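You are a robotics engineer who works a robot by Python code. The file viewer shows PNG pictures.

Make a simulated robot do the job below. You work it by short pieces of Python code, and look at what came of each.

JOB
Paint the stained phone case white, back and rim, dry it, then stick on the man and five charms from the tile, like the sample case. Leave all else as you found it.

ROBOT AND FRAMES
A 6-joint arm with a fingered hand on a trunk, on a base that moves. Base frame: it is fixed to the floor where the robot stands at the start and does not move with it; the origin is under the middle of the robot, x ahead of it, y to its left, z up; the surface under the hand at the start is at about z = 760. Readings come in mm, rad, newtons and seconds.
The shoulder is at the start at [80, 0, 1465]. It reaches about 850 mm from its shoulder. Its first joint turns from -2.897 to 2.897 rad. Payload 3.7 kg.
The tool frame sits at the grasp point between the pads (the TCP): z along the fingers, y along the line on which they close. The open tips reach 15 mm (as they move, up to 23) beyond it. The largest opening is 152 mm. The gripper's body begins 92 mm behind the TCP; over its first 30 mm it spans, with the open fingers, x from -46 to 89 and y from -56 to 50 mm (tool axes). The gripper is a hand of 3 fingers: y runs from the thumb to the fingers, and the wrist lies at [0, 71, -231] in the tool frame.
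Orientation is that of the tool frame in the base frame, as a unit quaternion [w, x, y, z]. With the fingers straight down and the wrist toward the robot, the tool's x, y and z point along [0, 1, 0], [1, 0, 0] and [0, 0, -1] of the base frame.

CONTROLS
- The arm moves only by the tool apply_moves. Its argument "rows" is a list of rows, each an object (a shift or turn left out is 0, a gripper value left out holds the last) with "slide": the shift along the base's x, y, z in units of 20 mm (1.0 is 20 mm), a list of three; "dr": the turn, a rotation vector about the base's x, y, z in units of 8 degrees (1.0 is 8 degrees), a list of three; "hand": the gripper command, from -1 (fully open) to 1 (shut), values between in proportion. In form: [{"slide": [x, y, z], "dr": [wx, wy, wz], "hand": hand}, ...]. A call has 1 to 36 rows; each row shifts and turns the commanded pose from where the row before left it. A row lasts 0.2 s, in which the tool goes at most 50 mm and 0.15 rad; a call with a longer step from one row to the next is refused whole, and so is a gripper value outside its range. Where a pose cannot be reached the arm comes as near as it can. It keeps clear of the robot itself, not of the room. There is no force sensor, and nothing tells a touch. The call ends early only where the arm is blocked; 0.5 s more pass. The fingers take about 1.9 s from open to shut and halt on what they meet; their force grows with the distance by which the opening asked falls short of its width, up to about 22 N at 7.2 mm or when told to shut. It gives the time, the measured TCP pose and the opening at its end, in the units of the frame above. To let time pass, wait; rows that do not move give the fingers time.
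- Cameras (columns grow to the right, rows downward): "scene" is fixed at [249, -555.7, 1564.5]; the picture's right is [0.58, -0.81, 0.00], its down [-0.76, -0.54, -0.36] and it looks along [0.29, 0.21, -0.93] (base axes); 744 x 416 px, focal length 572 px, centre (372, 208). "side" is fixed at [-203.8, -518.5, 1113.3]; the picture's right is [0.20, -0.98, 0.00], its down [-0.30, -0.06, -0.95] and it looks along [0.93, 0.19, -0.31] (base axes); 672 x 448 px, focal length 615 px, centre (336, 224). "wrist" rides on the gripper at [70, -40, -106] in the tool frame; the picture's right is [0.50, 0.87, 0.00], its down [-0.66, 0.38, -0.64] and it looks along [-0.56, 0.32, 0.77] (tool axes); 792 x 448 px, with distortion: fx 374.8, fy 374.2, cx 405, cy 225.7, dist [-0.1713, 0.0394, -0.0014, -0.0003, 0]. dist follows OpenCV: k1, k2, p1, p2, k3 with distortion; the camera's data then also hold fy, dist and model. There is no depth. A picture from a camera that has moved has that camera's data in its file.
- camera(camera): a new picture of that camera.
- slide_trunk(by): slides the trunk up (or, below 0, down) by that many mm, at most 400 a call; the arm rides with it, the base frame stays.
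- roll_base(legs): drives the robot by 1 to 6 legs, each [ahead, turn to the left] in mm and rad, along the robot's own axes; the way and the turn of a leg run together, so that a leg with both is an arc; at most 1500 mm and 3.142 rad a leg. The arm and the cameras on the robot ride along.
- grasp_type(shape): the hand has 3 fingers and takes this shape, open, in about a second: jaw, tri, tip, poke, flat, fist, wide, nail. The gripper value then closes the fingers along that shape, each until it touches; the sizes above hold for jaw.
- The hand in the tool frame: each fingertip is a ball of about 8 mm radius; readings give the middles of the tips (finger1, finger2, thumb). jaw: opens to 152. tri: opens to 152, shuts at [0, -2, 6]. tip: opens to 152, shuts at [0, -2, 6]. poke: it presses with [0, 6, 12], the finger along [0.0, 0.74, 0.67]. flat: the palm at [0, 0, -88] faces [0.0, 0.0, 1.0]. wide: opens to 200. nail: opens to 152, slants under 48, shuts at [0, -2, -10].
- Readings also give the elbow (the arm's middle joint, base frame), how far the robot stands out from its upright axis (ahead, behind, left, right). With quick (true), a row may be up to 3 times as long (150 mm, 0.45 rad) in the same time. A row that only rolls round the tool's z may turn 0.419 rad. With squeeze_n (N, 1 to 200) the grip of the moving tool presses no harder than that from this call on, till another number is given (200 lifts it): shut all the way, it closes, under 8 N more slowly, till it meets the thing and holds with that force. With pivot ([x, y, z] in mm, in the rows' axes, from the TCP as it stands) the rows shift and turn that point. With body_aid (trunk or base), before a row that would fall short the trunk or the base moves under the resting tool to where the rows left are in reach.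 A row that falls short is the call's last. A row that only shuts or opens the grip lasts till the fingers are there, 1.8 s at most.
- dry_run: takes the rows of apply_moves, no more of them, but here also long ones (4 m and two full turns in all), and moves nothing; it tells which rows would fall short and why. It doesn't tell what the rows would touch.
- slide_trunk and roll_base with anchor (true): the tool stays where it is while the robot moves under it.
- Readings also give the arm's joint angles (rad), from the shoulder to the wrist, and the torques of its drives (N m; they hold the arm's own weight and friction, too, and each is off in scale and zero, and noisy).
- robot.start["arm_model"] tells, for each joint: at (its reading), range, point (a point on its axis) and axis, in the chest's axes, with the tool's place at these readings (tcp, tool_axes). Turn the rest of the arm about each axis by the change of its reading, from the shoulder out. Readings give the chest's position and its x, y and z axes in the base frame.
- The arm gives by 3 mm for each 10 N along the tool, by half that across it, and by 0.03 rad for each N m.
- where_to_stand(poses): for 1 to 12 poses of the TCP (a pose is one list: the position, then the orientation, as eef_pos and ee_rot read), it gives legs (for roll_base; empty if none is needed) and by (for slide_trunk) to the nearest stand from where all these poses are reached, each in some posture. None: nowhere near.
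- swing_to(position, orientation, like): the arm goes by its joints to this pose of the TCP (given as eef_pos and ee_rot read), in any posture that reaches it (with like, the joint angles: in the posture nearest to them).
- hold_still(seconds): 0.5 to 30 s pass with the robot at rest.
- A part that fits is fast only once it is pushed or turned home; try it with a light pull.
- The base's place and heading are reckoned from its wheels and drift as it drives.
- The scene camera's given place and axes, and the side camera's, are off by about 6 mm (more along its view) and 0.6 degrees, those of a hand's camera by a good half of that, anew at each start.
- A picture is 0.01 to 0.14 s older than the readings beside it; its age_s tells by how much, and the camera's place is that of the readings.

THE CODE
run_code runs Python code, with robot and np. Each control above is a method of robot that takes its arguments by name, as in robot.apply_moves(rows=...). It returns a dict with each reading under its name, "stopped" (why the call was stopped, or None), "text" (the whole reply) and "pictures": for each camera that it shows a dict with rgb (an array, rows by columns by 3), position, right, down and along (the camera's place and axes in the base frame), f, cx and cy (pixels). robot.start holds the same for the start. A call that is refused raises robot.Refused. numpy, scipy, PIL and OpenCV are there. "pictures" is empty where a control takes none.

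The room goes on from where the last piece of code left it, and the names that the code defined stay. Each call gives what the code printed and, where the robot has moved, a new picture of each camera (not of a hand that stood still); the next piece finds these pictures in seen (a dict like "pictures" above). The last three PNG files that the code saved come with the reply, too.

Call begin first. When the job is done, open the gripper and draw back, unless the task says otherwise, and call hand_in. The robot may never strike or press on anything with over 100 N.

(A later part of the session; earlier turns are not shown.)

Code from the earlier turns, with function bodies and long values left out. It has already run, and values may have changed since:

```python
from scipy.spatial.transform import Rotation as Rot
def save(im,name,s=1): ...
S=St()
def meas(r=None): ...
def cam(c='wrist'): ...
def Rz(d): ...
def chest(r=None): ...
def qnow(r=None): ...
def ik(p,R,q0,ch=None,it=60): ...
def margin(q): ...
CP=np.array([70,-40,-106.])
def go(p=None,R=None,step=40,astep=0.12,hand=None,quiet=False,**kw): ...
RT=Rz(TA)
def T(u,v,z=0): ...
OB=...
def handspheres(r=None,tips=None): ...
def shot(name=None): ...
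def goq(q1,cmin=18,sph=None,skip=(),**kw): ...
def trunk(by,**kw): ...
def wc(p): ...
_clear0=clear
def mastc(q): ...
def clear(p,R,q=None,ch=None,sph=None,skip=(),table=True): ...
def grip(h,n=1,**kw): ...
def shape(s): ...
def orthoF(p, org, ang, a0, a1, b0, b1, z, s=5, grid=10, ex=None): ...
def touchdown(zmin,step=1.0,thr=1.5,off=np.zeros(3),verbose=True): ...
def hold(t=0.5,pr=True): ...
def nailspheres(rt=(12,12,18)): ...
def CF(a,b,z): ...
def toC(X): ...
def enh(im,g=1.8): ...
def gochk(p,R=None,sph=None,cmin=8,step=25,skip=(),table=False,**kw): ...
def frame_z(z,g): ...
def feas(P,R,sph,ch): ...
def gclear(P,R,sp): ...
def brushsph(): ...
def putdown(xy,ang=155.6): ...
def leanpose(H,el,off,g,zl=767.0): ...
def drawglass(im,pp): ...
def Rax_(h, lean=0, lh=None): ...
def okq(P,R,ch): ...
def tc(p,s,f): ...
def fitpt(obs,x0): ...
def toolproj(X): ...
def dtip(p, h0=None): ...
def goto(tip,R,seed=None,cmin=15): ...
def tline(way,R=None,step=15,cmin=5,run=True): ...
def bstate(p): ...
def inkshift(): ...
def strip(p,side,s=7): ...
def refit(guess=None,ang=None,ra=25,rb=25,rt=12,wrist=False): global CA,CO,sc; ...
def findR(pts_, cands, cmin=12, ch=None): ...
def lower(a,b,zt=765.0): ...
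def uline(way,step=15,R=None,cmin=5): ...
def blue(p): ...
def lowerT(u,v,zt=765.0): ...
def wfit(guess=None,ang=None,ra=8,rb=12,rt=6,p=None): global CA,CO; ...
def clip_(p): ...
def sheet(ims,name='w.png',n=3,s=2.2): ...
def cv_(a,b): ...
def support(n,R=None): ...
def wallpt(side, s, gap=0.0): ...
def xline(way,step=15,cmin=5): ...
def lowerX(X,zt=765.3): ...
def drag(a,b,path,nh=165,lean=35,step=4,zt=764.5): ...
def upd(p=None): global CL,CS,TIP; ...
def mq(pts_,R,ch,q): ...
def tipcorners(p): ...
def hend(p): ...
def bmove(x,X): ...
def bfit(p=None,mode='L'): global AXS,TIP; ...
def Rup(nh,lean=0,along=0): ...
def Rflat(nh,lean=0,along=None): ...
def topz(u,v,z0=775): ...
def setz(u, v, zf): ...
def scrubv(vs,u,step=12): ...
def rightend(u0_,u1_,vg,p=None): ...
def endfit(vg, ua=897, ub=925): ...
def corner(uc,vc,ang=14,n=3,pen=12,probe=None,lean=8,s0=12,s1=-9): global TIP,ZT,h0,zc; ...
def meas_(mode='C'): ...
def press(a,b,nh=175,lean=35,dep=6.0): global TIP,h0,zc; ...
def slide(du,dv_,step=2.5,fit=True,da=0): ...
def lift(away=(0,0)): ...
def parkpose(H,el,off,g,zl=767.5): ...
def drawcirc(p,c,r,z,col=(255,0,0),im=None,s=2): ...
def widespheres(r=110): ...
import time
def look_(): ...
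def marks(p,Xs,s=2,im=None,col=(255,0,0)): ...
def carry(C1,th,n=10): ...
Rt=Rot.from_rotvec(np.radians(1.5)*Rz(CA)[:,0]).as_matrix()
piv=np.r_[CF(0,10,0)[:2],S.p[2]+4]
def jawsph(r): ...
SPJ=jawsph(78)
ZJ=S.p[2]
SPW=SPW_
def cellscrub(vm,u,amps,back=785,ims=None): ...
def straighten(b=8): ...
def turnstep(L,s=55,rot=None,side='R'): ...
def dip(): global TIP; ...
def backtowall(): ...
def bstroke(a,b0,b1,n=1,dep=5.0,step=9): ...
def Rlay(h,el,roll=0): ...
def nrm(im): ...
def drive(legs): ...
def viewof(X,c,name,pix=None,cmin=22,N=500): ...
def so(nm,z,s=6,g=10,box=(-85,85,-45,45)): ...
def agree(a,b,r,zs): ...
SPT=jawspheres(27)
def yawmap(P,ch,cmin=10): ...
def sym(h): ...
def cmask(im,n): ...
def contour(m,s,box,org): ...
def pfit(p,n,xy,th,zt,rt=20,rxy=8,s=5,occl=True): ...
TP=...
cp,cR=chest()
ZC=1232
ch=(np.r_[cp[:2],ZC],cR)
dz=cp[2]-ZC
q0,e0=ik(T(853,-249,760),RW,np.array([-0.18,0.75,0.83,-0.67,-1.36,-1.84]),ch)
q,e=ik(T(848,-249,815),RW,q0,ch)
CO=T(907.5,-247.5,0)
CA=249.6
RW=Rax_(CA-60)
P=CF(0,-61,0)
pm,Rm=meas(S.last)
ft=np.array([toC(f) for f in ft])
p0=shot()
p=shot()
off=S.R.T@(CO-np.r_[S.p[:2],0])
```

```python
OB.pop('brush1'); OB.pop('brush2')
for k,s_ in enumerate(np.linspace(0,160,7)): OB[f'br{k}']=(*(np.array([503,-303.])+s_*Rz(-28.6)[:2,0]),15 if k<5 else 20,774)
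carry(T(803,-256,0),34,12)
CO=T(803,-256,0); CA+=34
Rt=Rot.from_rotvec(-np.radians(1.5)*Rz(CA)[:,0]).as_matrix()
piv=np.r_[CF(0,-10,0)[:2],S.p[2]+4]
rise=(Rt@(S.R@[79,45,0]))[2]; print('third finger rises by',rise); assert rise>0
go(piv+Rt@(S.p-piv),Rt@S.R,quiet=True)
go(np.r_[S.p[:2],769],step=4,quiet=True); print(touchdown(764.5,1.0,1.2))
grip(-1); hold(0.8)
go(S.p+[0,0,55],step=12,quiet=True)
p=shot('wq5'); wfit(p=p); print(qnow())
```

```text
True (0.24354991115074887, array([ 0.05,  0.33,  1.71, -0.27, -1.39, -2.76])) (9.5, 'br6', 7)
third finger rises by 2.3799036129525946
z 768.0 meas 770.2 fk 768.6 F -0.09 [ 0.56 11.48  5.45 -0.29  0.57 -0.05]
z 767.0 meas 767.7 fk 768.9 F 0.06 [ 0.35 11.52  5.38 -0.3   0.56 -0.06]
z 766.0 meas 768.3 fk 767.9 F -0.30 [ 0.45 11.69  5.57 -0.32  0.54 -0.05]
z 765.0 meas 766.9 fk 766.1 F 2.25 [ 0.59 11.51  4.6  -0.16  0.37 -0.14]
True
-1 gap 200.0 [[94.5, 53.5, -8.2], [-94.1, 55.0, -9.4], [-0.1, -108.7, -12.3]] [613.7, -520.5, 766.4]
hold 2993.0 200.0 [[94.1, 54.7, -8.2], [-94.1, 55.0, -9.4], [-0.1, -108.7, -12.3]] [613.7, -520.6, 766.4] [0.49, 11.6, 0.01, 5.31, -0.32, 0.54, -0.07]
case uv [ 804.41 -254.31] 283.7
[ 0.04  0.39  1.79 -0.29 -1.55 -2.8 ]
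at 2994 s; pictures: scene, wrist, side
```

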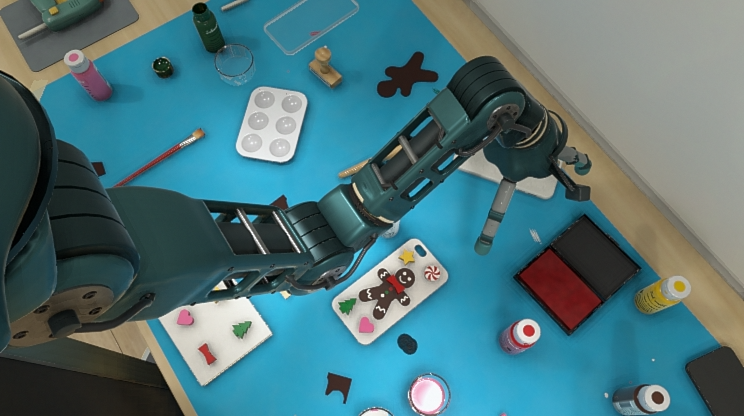

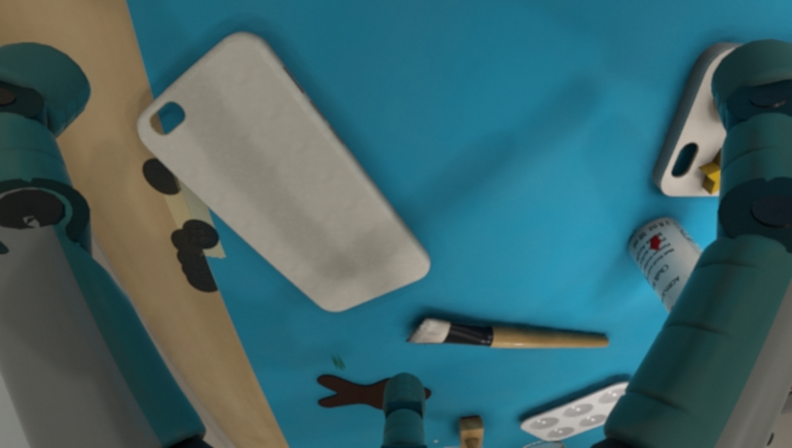

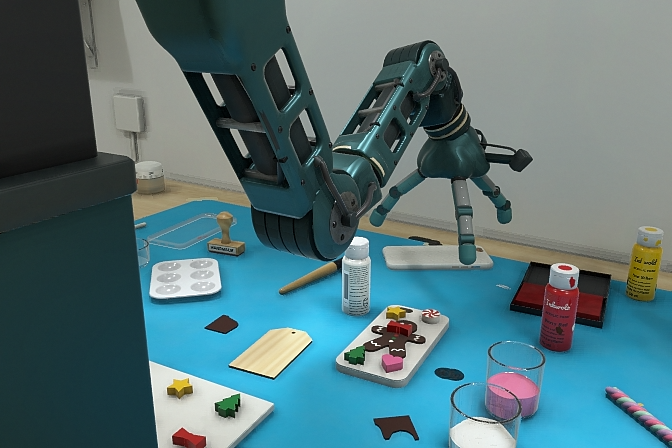

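```python
cp,cR=chest(); B138=np.array([48.3,-267.8])
def yawrange(P,ch,cmin=8,skip=('man','ch1','ch2'),q0=(-0.2,0.3,1.6,-0.5,-1.4,-2.3),lift=35):
    ok=[]; q=None
    for hx in range(150,300,6):
        for s_ in ([q] if q is not None else [])+[np.array(q0),np.array([-1.0,-0.3,2.0,-0.6,-1.7,-2.2])]:
            q_,e=ik(P,Rax_(hx),s_,ch,it=25)
            if e<1e-3: break
        if e<1e-3 and margin(q_)>0.07 and q_[2]>0.35 and q_[5]<0:
            q=q_; q2,e2=ik(P+[0,0,lift],Rax_(hx),q,ch,it=20)
            if e2<1e-3 and margin(q2)>0.02 and _clear0(P,Rax_(hx),q,ch,SPT,skip,False)[0]>cmin and mastc(q)>8: ok.append(hx)
    return (ok[0],ok[-1]) if ok else None
t0=time.time()
for n,(x,y,t) in TP.items():
    P=np.array([x,y,781.])+(33*Rz(t)[:,0] if n=='man' else 0)
    print(n,[(z,yawrange(P,(np.r_[B138,z],cR))) for z in (1360,1420,1470)],round(time.time()-t0))
for uv in [(690,-255),(690,-300),(740,-275),(770,-280),(795,-265),(795,-305)]:
    print(uv,[(z,yawrange(T(*uv,785),(np.r_[B138,z],cR))) for z in (1190,1230,1280)],round(time.time()-t0))
```

```text
man [(1360, (216, 294)), (1420, (198, 294)), (1470, (174, 294))] 1
candy [(1360, (228, 294)), (1420, (210, 294)), (1470, (180, 294))] 2
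heart [(1360, (216, 288)), (1420, (192, 288)), (1470, (156, 288))] 4
star [(1360, None), (1420, (174, 180)), (1470, (150, 210))] 5
tree [(1360, None), (1420, None), (1470, None)] 7
bow [(1360, (186, 294)), (1420, (186, 294)), (1470, (192, 294))] 8
(690, -255) [(1190, (174, 234)), (1230, (162, 234)), (1280, (150, 234))] 10
(690, -300) [(1190, (168, 228)), (1230, (156, 228)), (1280, (150, 228))] 12
(740, -275) [(1190, (156, 234)), (1230, (150, 234)), (1280, (150, 234))] 14
(770, -280) [(1190, (150, 234)), (1230, (156, 234)), (1280, (174, 234))] 16
(795, -265) [(1190, (168, 234)), (1230, (180, 234)), (1280, (198, 234))] 18
(795, -305) [(1190, (162, 228)), (1230, (174, 234)), (1280, (192, 234))] 20
at 2994 s; pictures: none, as the robot has not moved
```

```python
CA=CA-360 if CA>180 else CA
def jawpick(hx,side,aoff=0,seed=(-0.2,0.56,1.23,-0.71,-1.77,-1.68)):
    global ZJ,off,SPJ
    SPJ=jawsph(78); P=CF(aoff,16*side,0); dh=hx-CA
    q,e=ik(P+[0,0,815],Rax_(hx),np.array(seed)); print(q,e); assert e<1e-3 and margin(q)>0.04
    goq(q,sph=SPJ,quiet=True,cmin=8); gochk(P+[0,0,794],Rax_(hx),sph=SPJ,step=12,cmin=5)
    p=shot(); wfit(p=p); P=CF(aoff,16*side,0)
    gochk(P+[0,0,781],Rax_(CA+dh),sph=SPJ,step=6,cmin=3)
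    pm,Rm=meas(S.last); ft=np.array([toC(f) for f in pm+np.array(S.last['fingertips'])@Rm.T]); print(ft); assert np.abs(ft[:,1]).min()>50
    go(np.r_[S.p[:2],778],step=3,quiet=True); grip(-0.65,squeeze_n=4); hold(0.5,False)
    print(touchdown(774,1.0,1.2,verbose=False)); go(S.p+[0,0,1.0],quiet=True); ZJ=S.p[2]
    grip(-0.3); hold(1.0); p0=shot(); wfit(p=p0)
    off=S.R.T@(CO-np.r_[S.p[:2],0])
    go(S.p+[0,0,12],step=4,quiet=True); hold(0.5,False); p=shot(); save(enh(np.vstack([p0['rgb'],p['rgb']]),1.3),'w.png',1.3)
go(S.p+[0,0,20],quiet=True); shape('jaw'); grip(-0.85); trunk(1275-chest()[0][2])
for z in (774,815): print(ik(CF(0,-16,z),Rax_(CA+240),np.array([-0.2,0.56,1.23,-0.71,-1.77,-1.68])))
jawpick(CA+240,-1)
```

```text
jaw 152.0 [[74.4, 43.1, 5.8], [-73.7, 43.6, 6.3], [-0.1, -83.5, 6.3]]
-0.85 gap 138.3 [[66.9, 38.7, 6.2], [-67.1, 38.8, 6.8], [0.1, -79.4, 6.5]] [616.4, -520.7, 839.9]
trunk [127.7, -294.8, 1273.9] [614.4, -519.7, 881.0] None
(array([-0.09,  0.63,  1.02, -0.7 , -1.66, -1.59]), np.float64(7.301689220874452e-06))
(array([-0.09,  0.63,  1.17, -0.72, -1.78, -1.69]), np.float64(2.2767104280440723e-06))
[-0.09  0.63  1.17 -0.72 -1.78 -1.69] 2.2767104280440723e-06
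case uv [ 804.37 -255.79] -76.5
[[-66.58 -54.87 776.05]
 [  0.83  63.02 777.15]
 [ 69.71 -55.14 776.4 ]]
-0.65 gap 124.6 [[60.9, 35.5, 5.6], [-60.0, 35.0, 5.5], [0.8, -70.6, 5.9]] [662.4, -508.4, 780.2]
False
-0.3 gap 108.2 [[53.3, 31.0, 6.6], [-53.4, 29.9, 5.5], [-0.2, -61.6, 5.8]] [660.9, -509.1, 776.7]
hold 3009.4 106.9 [[53.0, 30.7, 7.0], [-53.2, 31.3, 6.0], [-0.2, -61.6, 5.8]] [660.8, -509.1, 776.7] [0.5, 14.41, 0.01, 4.68, -0.58, 0.07, -0.05]
case uv [ 804.9  -252.42] -76.3
at 3011 s; pictures: scene, wrist, side, w.png
```

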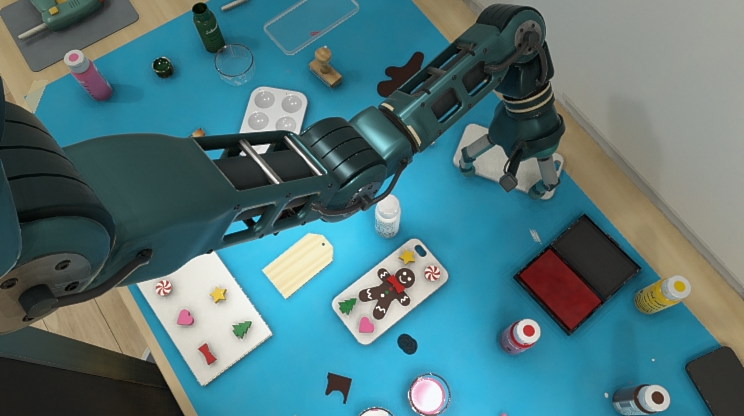

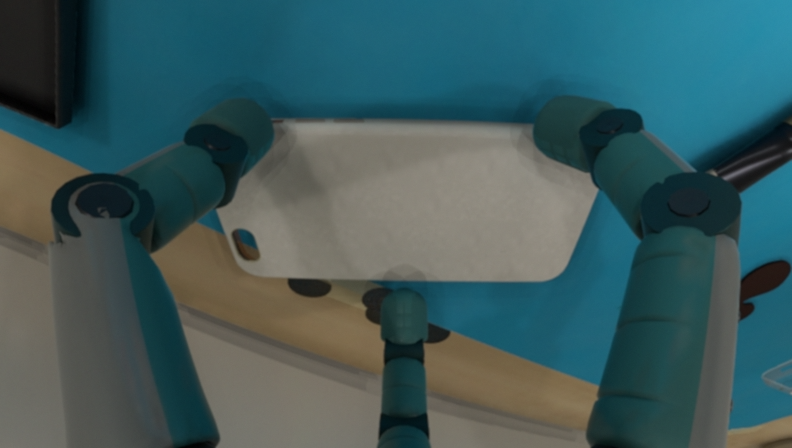

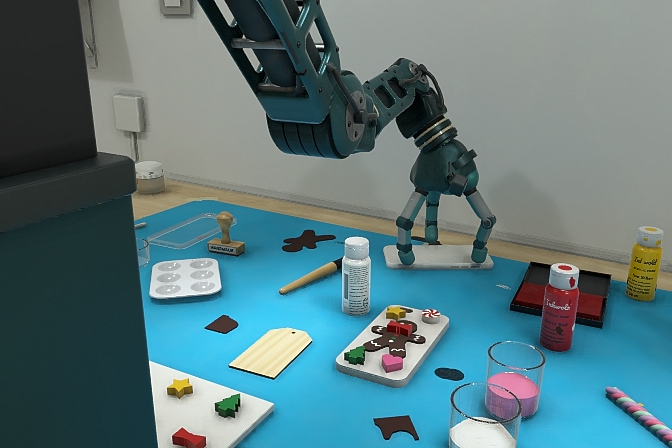

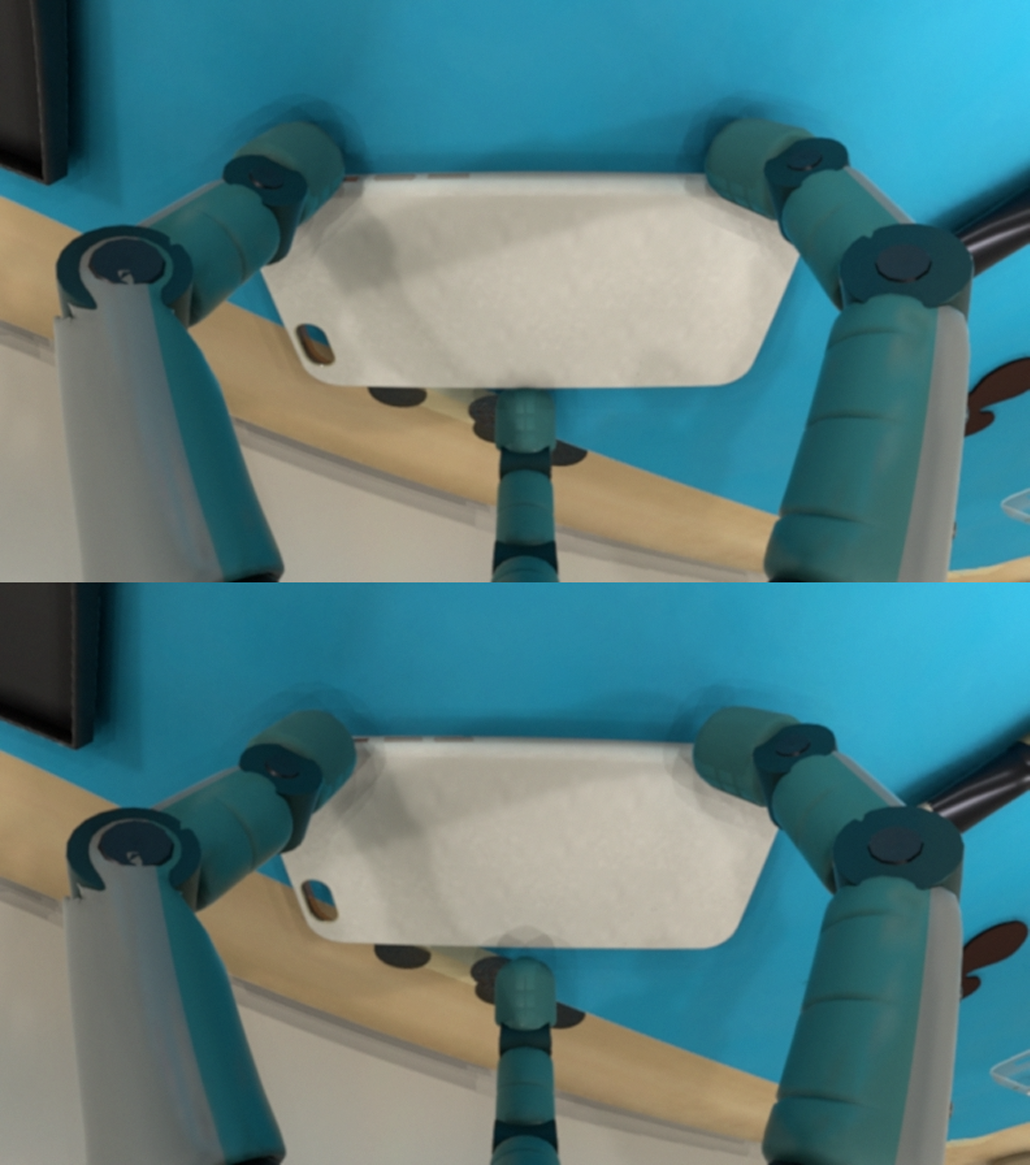

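```python
grip(-0.75); hold(0.6,False); wfit()
P=CF(0,-16,0); gochk(P+[0,0,779],Rax_(CA+240),sph=SPJ,step=5,cmin=3)
grip(-0.62,squeeze_n=5); hold(0.5,False)
print(touchdown(769,1.0,1.6)); ZJ=S.p[2]
grip(-0.3); hold(1.0); p0=shot(); wfit(p=p0)
off=S.R.T@(CO-np.r_[S.p[:2],0])
go(S.p+[0,0,14],step=4,quiet=True); hold(0.5); p=shot(); save(enh(np.vstack([p0['rgb'],p['rgb']]),1.3),'w.png',1.3)
```

```text
-0.75 gap 132.4 [[64.2, 37.1, 5.8], [-65.4, 36.7, 7.4], [0.1, -75.4, 5.9]] [661.2, -508.0, 787.6]
case uv [ 806.46 -254.41] -77.6
-0.62 gap 120.9 [[59.7, 35.5, 6.3], [-59.6, 33.6, 6.1], [0.9, -68.6, 6.6]] [664.3, -506.9, 781.5]
z 778.0 meas 779.4 fk 780.2 F 0.25 [ 0.78 15.34  4.67 -0.58  0.1  -0.03]
z 777.0 meas 778.1 fk 778.9 F -0.18 [ 0.54 15.36  4.75 -0.62  0.1  -0.03]
z 776.0 meas 776.9 fk 777.3 F -0.16 [ 0.5  15.35  4.79 -0.62  0.1  -0.03]
z 775.0 meas 775.8 fk 776.6 F -0.18 [ 0.44 15.45  4.78 -0.62  0.08 -0.04]
z 774.0 meas 775.2 fk 775.8 F 0.46 [ 0.54 15.39  4.64 -0.56  0.07 -0.06]
z 773.0 meas 775.2 fk 775.8 F 0.10 [ 0.47 15.01  4.82 -0.61  0.03 -0.06]
z 772.0 meas 774.1 fk 775.3 F 2.61 [ 0.85 14.22  4.07 -0.38  0.14 -0.03]
True
-0.3 gap 112.2 [[54.6, 32.2, 6.0], [-55.7, 30.9, 6.2], [0.2, -60.5, 7.6]] [665.0, -506.9, 776.5]
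hold 3020.3 106.8 [[52.8, 31.0, 5.9], [-53.4, 31.0, 6.6], [-0.1, -60.6, 6.2]] [665.0, -506.9, 776.3] [0.78, 13.62, -0.06, 4.04, -0.66, 0.14, 0.01]
case uv [ 806.89 -252.03] -77.0
hold 3022.1 106.4 [[53.0, 30.2, 5.5], [-53.4, 31.0, 6.6], [-0.1, -59.7, 7.0]] [663.9, -508.1, 787.2] [0.49, 15.3, -0.05, 4.89, -0.64, 0.05, -0.07]
at 3022 s; pictures: scene, wrist, side, w.png
```

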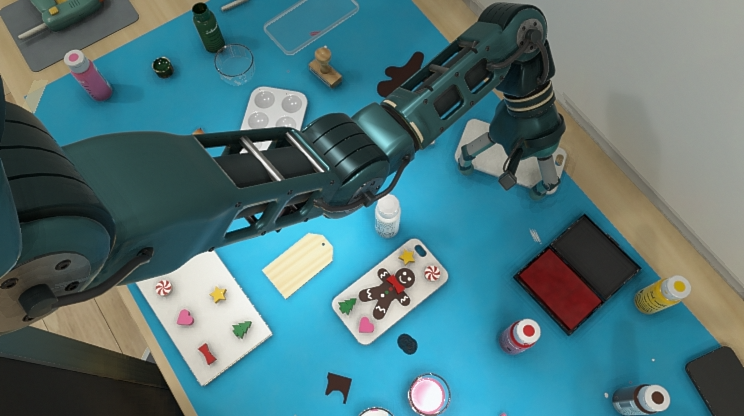

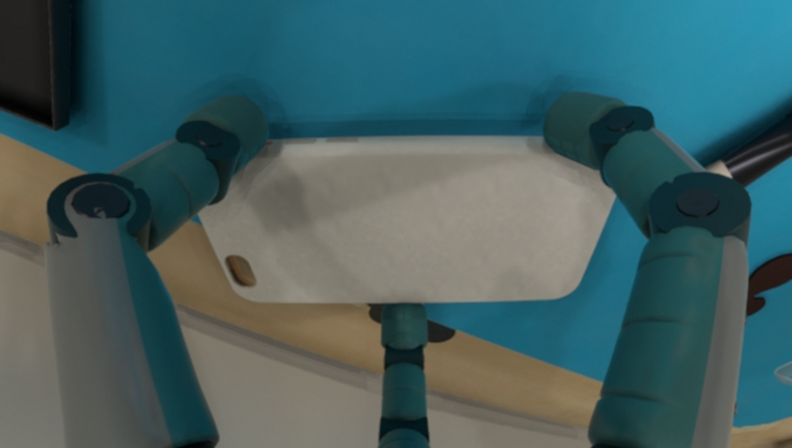

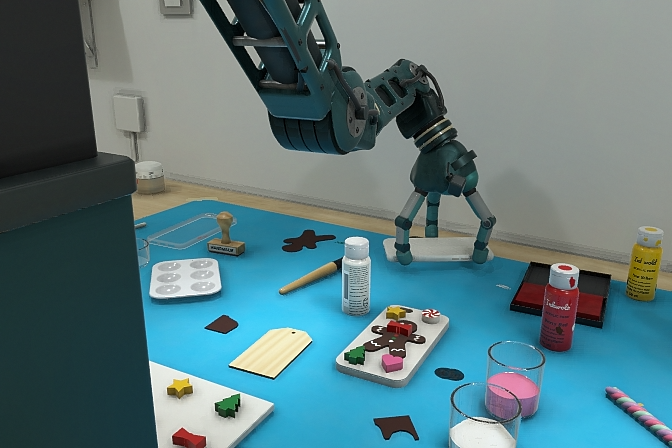

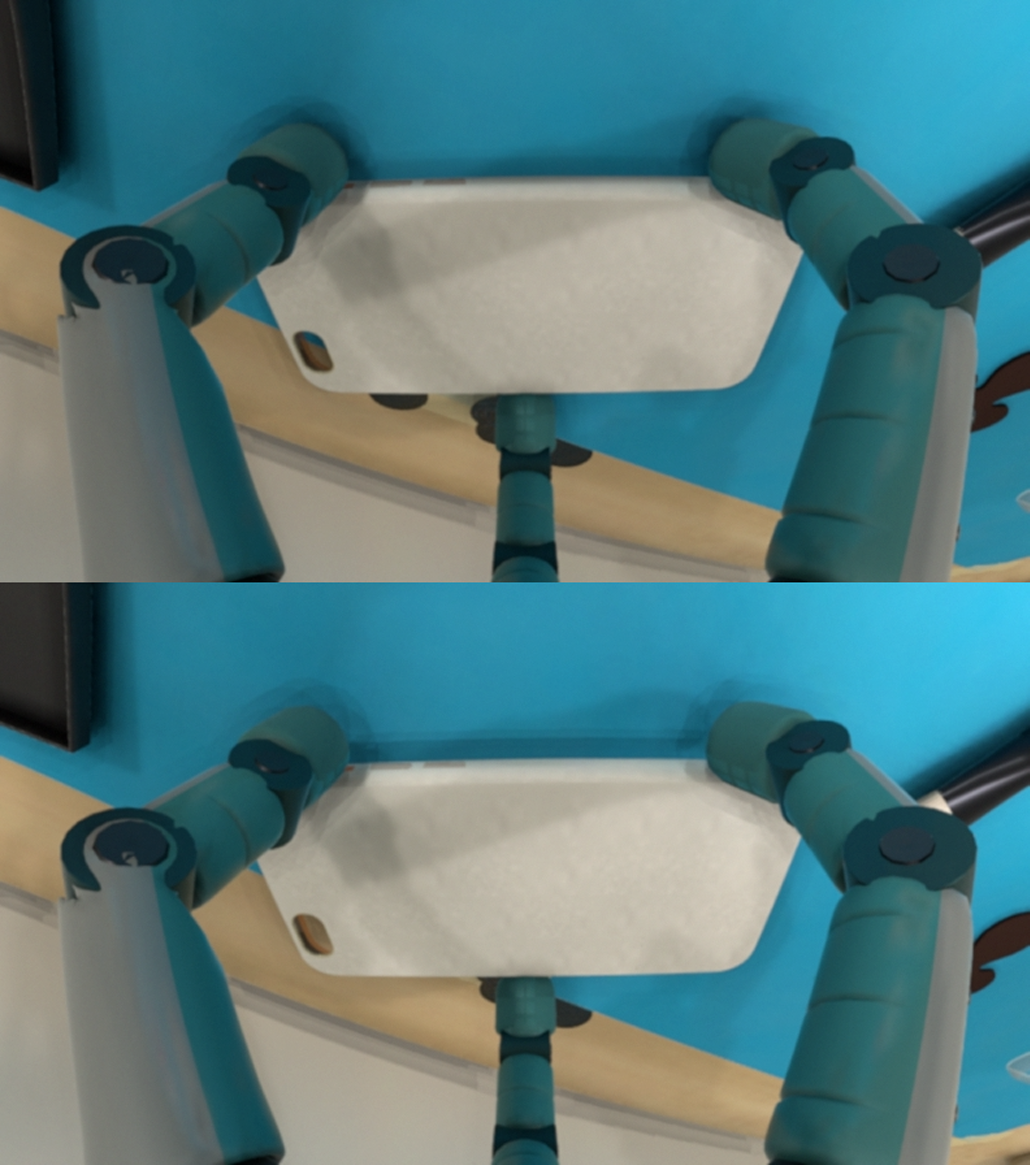

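```python
def jawplace(C1,A1):
    global CO,CA,SPW
    S_=SPW; SPW=jawsph(70)
    try: carry(C1,A1-CA,12)
    finally: SPW=S_
    CO=C1.copy(); CA=A1
    go(np.r_[S.p[:2],779],step=4,quiet=True); print(touchdown(771,1.0,1.2,verbose=False),S.p[2])
    grip(-0.7); hold(0.8,False)
    gochk(S.p+[0,0,45],sph=jawsph(72),step=10,cmin=3)
    p=shot(); wfit(p=p); return p
p=jawplace(T(750,-282,0),-45.0); save(enh(p['rgb'],1.3),'w.png',1.5)
```

```text
True (0.3174278512015032, array([ 0.01,  0.34,  1.56, -0.56, -1.48, -2.24])) (29.2, 'ink2', 14)
True 773.0
-0.7 gap 129.6 [[64.6, 36.9, 6.0], [-63.0, 36.4, 6.1], [-0.1, -72.9, 6.9]] [607.6, -525.0, 775.4]
case uv [ 750.22 -282.75] -45.2
at 3034 s; pictures: scene, wrist, side, w.png
```

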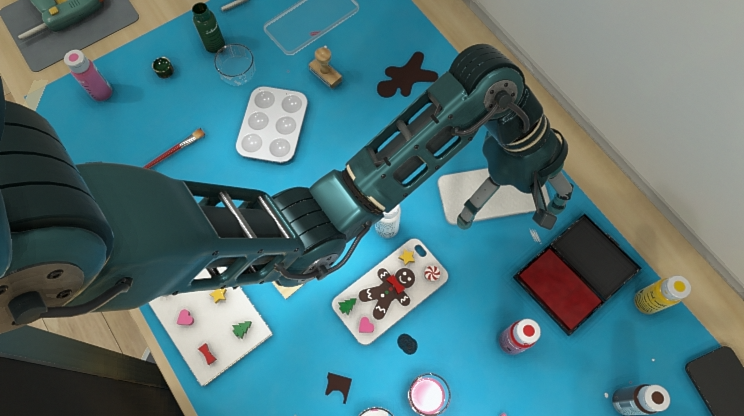

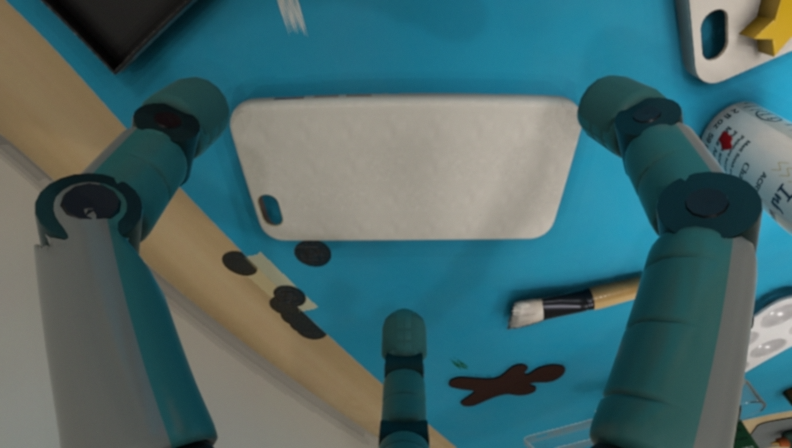

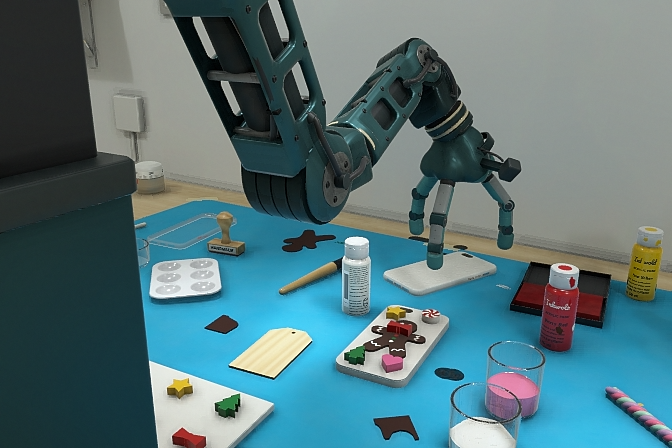

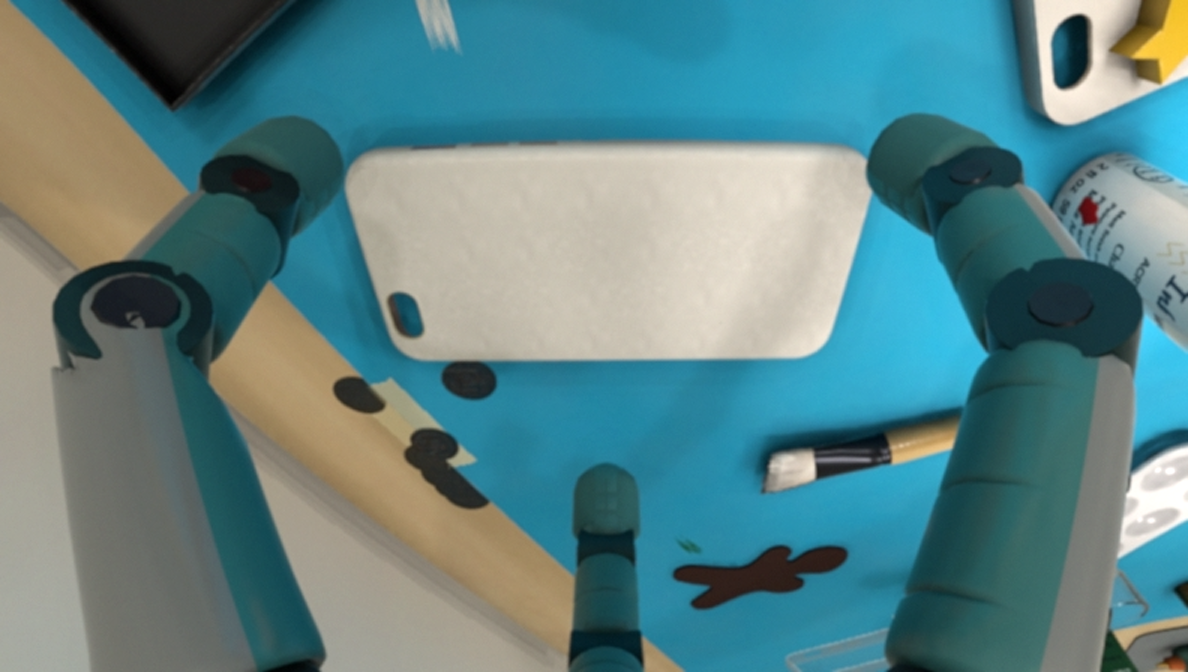

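```python
grip(-1); hold(0.5,False); sph=handspheres(); ims=[]
R=Rax_(228)
for c in ([618,-592,972],[590,-560,972]):
    P=np.array(c)-R@CP; gochk(P,R,sph=sph,cmin=10); p=shot(); ims.append(p['rgb'][0:260,150:650])
save(enh(np.vstack(ims),1.0),'w.png',2.2)
```

```text
-1 gap 152.0 [[73.4, 41.8, 6.5], [-73.4, 41.6, 6.1], [0.5, -84.1, 6.2]] [606.5, -527.0, 819.5]
at 3038 s; pictures: scene, wrist, side, w.png
```

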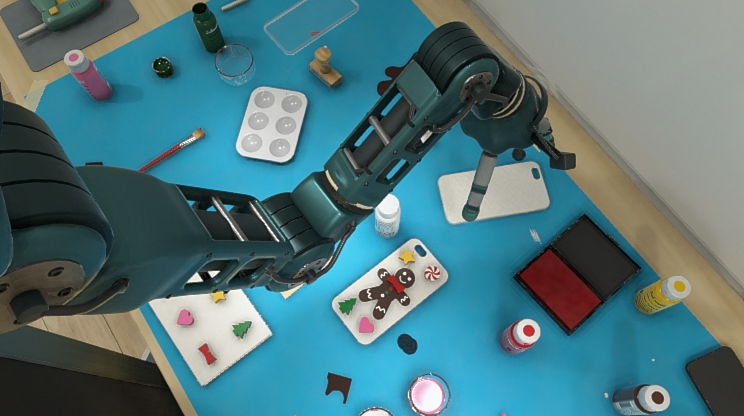

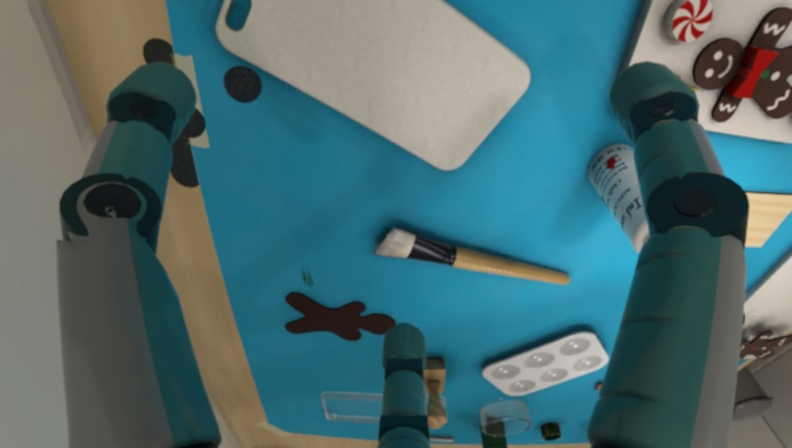

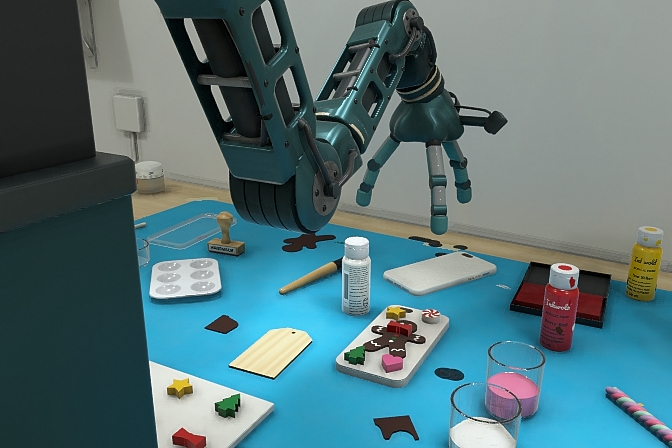

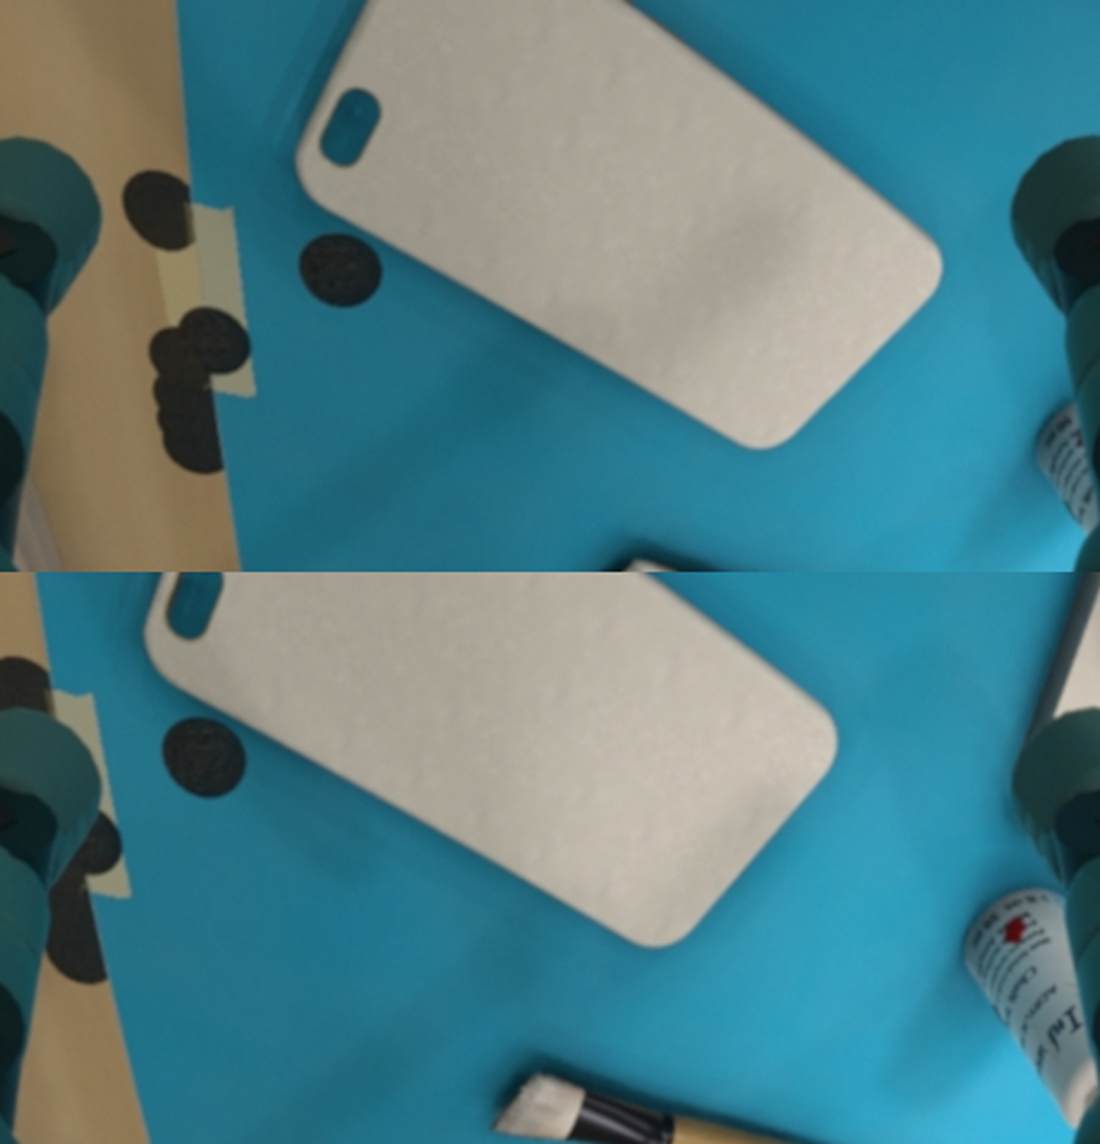

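```python
shape('nail'); ims=[]
for h in (0.0,0.3,0.4,0.5,0.6,0.7,0.8,1.0):
    r=robot.apply_moves(rows=[{'hand':h}],squeeze_n=15); S.hand=h; hold(0.8,False); ft=np.array(S.last['fingertips']); print(h,S.last['finger_gap'],np.hypot(ft[:,0],ft[:,1]).round(1),ft[:,2],ft[:,:2].tolist())
    if h in (0.4,0.6,1.0): ims.append(shot()['rgb'][100:340,230:580])
    if h==0.6: save(cam('side')['rgb'][130:260,370:500],'d.png',7)
sheet(ims,n=3,s=1.5)
```

```text
nail 152.1 [[73.4, 41.8, 6.5], [-73.4, 41.6, 6.1], [0.5, -84.1, 6.2]]
0.0 75.9 [44.9 46.1 46.7] [5.9 5.3 6.1] [[38.5, 23.2], [-40.0, 22.9], [0.4, -46.7]]
0.3 52.8 [33.8 34.7 34.8] [-5.9 -6.5 -6.8] [[29.4, 16.7], [-30.1, 17.2], [0.0, -34.8]]
0.4 47.1 [31.  31.2 31.1] [-10.1  -9.3  -9.7] [[27.1, 15.0], [-27.0, 15.6], [-0.2, -31.1]]
0.5 36.8 [26.  26.7 26.9] [-9.9 -9.9 -9.6] [[22.7, 12.7], [-23.2, 13.2], [0.0, -26.9]]
0.6 28.8 [23.5 22.5 22.7] [-9.7 -9.6 -9.9] [[20.3, 11.9], [-19.5, 11.3], [0.1, -22.7]]
0.7 21.1 [19.3 20.  19.4] [ -9.8 -10.  -10.4] [[16.8, 9.6], [-17.4, 9.9], [-0.2, -19.4]]
0.8 14.4 [15.4 15.4 15.6] [ -9.9 -10.2 -10.4] [[13.2, 7.9], [-13.4, 7.6], [0.2, -15.6]]
1.0 0.2 [6.3 6.8 7.8] [-8.8 -8.4 -9.9] [[5.4, 3.2], [-6.1, 3.1], [0.2, -7.8]]
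at 3055 s; pictures: scene, wrist, side, d.png, w.png
```

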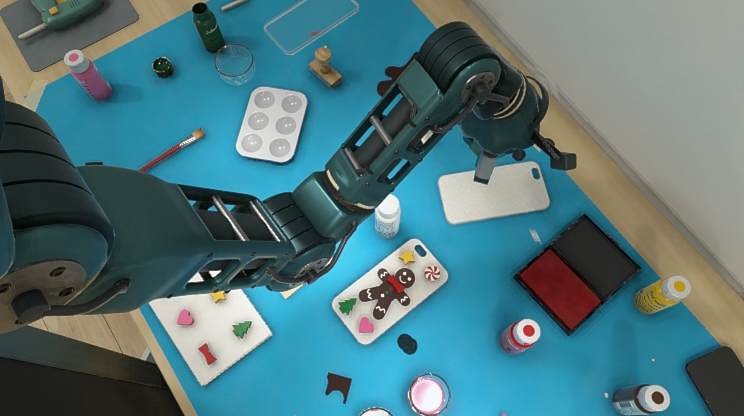

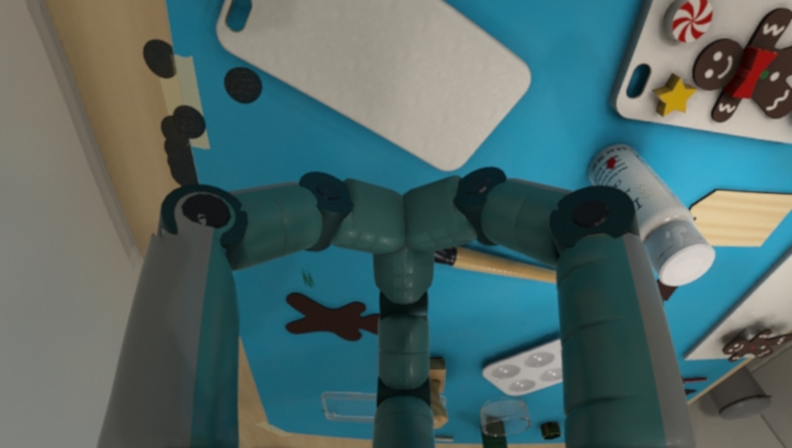

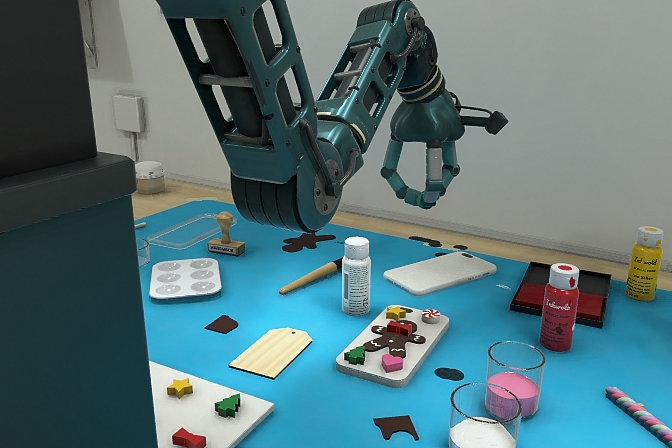

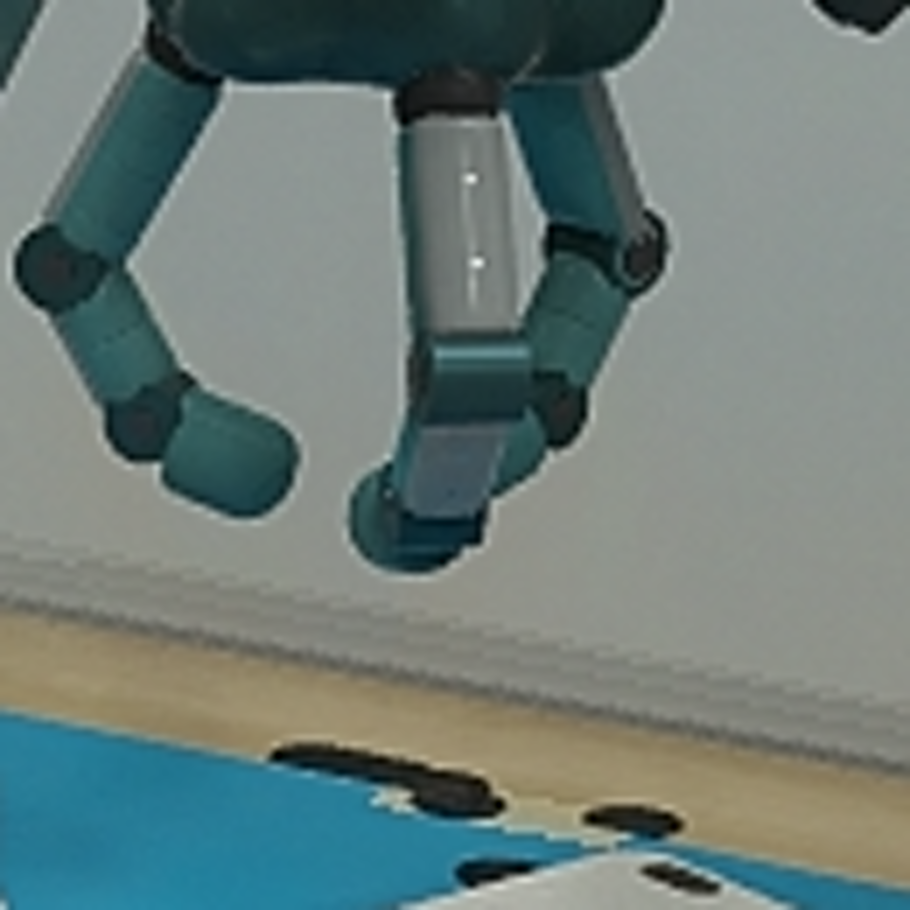

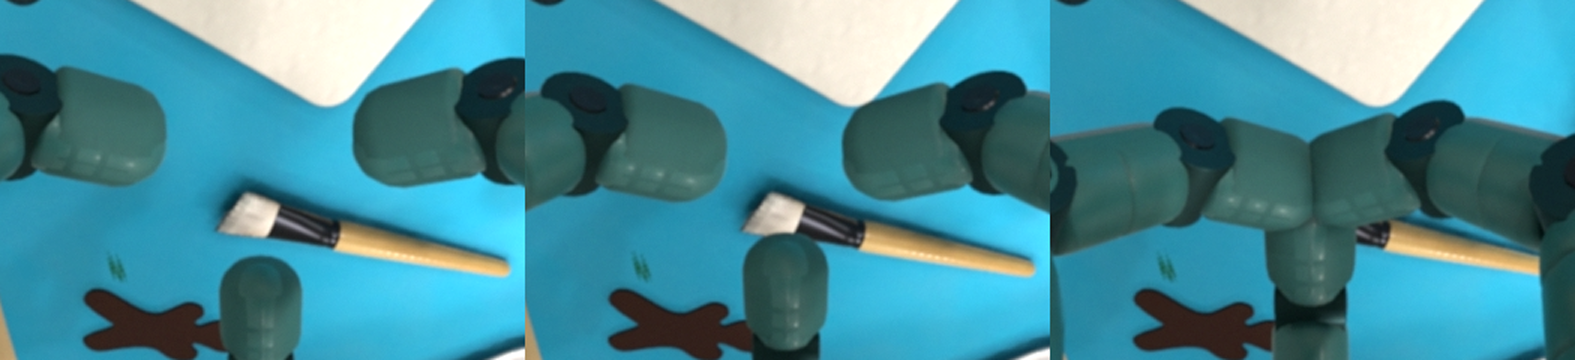

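```python
grip(0.55); SPN=nailspheres((25,25,25))
go(S.p+[0,0,30],quiet=True); trunk(1420-chest()[0][2])
b=np.r_[S.last['robot x, y, heading'][:2],0]@RT; drive([[132-b[0],0]])
OB['case']=(CO[0],CO[1],85,781)
def yawof(R): return np.degrees(np.arctan2(R[1,0],R[0,0]))
def wrap(a,m=360): return (a+m/2)%m-m/2
def hover(P,hx,z,seeds_=((-0.2,0.3,1.6,-0.5,-1.4,-2.3),(-1.0,-0.3,2.0,-0.6,-1.7,-2.2),(-1.6,-0.4,2.0,-0.7,-1.8,-2.0),(0.3,-0.4,2.1,-0.5,-1.5,-2.5)),ch=None):
    out=[]
    for s_ in seeds_:
        q,e=ik(np.r_[P[:2],z],Rax_(hx),np.array(s_),ch)
        if e<1e-3 and margin(q)>0.04 and mastc(q)>5: out.append(q)
    assert out,'no ik'; return max(out,key=lambda q:min(margin(q),0.3)+min(mastc(q),60)/300)
TSK=('man','ch1','ch2')
def aimat(n,dh,gc,zt,z,rxy=4,rt=6):
    # look at the piece, then bring the hand over its grasp point at height z
    p=shot(); x,iou,vis=pfit(wc(p),n,np.array(TP[n][:2]),TP[n][2],zt,rt=rt,rxy=rxy); TP[n]=tuple(x)
    G=np.r_[x[:2],0]+Rz(x[2])@[*gc,0]; e=(G-p['Tp'])[:2]; dy=wrap(x[2]+dh-yawof(p['TR'])); print(n,x,iou,'err',e,round(dy,1),'z',p['Tp'][2].round(1))
    assert np.abs(e).max()<8 and abs(dy)<8
    go(np.r_[S.p[:2]+e,z],Rz(dy)@S.R,step=6,quiet=True); return vis
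n='heart'; DH=240; GC=(1.5,0)
x,y,t=TP[n]; G=np.array([x,y,0])+Rz(t)@[*GC,0]
q=hover(G,t+DH,815); print(q,hover(G,t+DH,764))
goq(q,sph=SPN,quiet=True,cmin=12); gochk(np.r_[G[:2],790],Rax_(t+DH),sph=SPN,skip=TSK,step=12)
v1=aimat(n,DH,GC,774,777); v2=aimat(n,DH,GC,774,775); sheet([v1,v2],n=2,s=1.5)
```

```text
0.55 gap 33.1 [[22.1, 12.8, -10.7], [-22.5, 12.1, -9.7], [0.2, -26.6, -9.4]] [608.9, -482.5, 868.0]
trunk [127.8, -293.8, 1418.3] [608.6, -483.9, 1044.4] None
base [50.2, -269.1, -0.332] [ 135.49 -237.86] None [530.0, -455.0, 1043.7]
[-1.53 -0.6   2.04 -0.63 -1.75 -1.13] [-1.53 -0.55  1.81 -0.62 -1.61 -1.03]
heart [ 203.64 -256.55  -17.08] 0.92 err [1.03 2.36] 0.0 z 789.4
heart [ 203.3  -256.96  -16.96] 0.92 err [-0.84  0.51] 0.2 z 776.2
at 3069 s; pictures: scene, wrist, side, w.png
```

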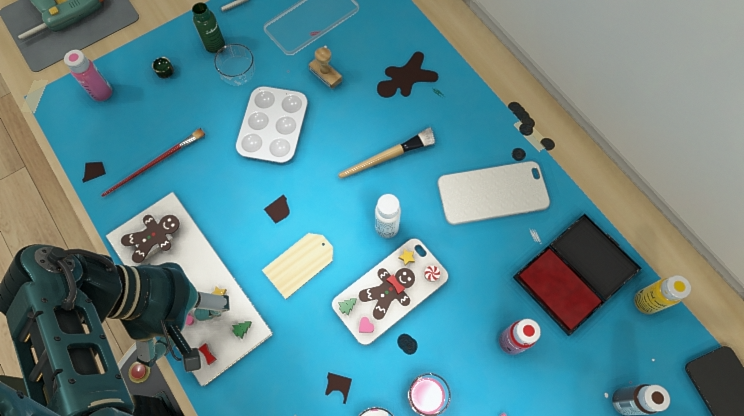

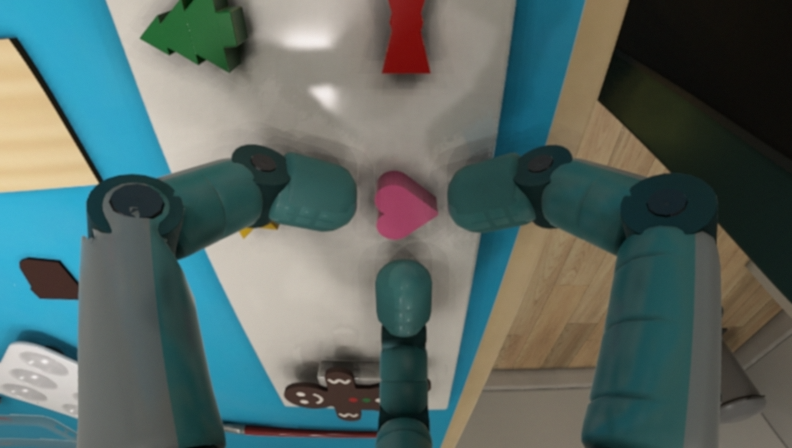

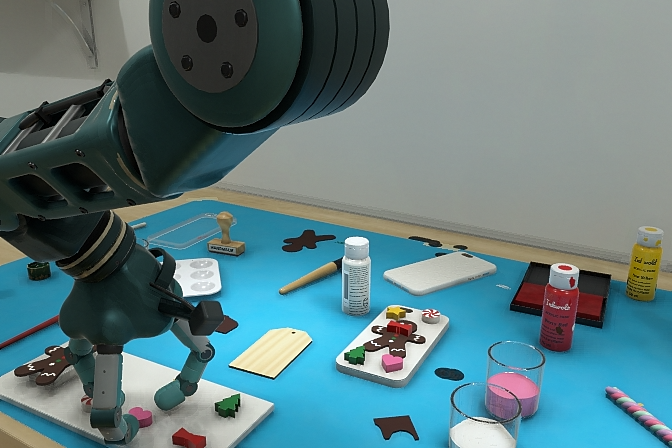

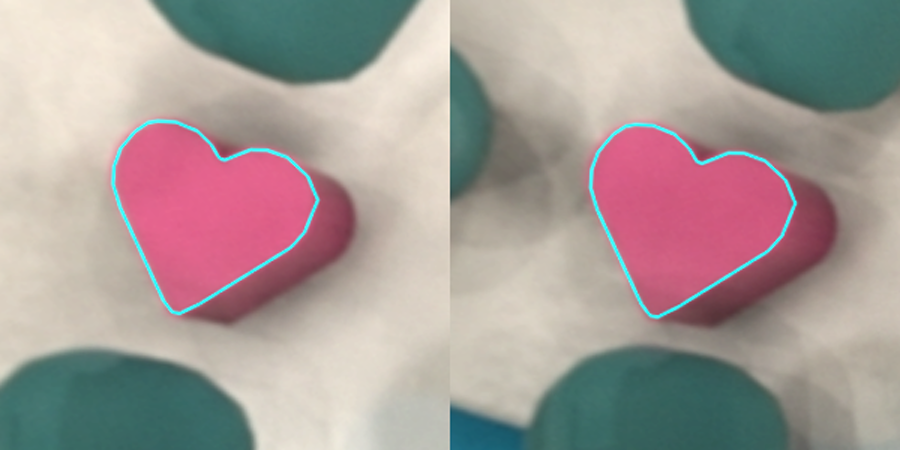

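```python
go(np.r_[S.p[:2],769],step=4,quiet=True); print(touchdown(761,1.0,1.5))
p0=shot(); x,iou,v0=pfit(wc(p0),n,np.array(TP[n][:2]),TP[n][2],774,rt=6,rxy=4); print(x,iou,p0['Tp']); Z0=p0['Tp'][2]
grip(1.0,squeeze_n=5); hold(1.0); p1=shot()
go(S.p+[0,0,16],step=8,quiet=True); hold(0.6); p2=shot()
sheet([p_['rgb'][110:330,290:520] for p_ in (p0,p1,p2)],s=2.2)
```

```text
z 768.0 meas 768.9 fk 768.4 F 1.44 [-0.01 -1.61  3.33 -0.33 -0.2  -0.05]
z 767.0 meas 768.5 fk 768.4 F 3.82 [ 0.88 -2.32  3.04 -0.2  -0.02 -0.14]
True
[ 204.13 -256.4   -16.78] 0.92 [ 206.04 -257.02  768.45]
1.0 gap 20.4 [[17.5, 10.0, -9.6], [-14.1, 7.7, -9.9], [0.0, -18.5, -9.7]] [205.4, -256.0, 769.2]
hold 3072.7 16.5 [[13.3, 8.4, -11.1], [-10.7, 5.6, -10.8], [0.5, -17.4, -11.4]] [205.1, -257.6, 766.9] [0.5, -1.3, -0.02, 3.78, -0.49, -0.2, -0.06]
hold 3074.1 15.4 [[13.7, 8.3, -11.0], [-9.9, 6.2, -11.4], [0.1, -15.4, -11.1]] [204.0, -258.8, 782.9] [0.47, -1.52, -0.07, 4.2, -0.54, -0.24, -0.06]
at 3074 s; pictures: scene, wrist, side, w.png
```

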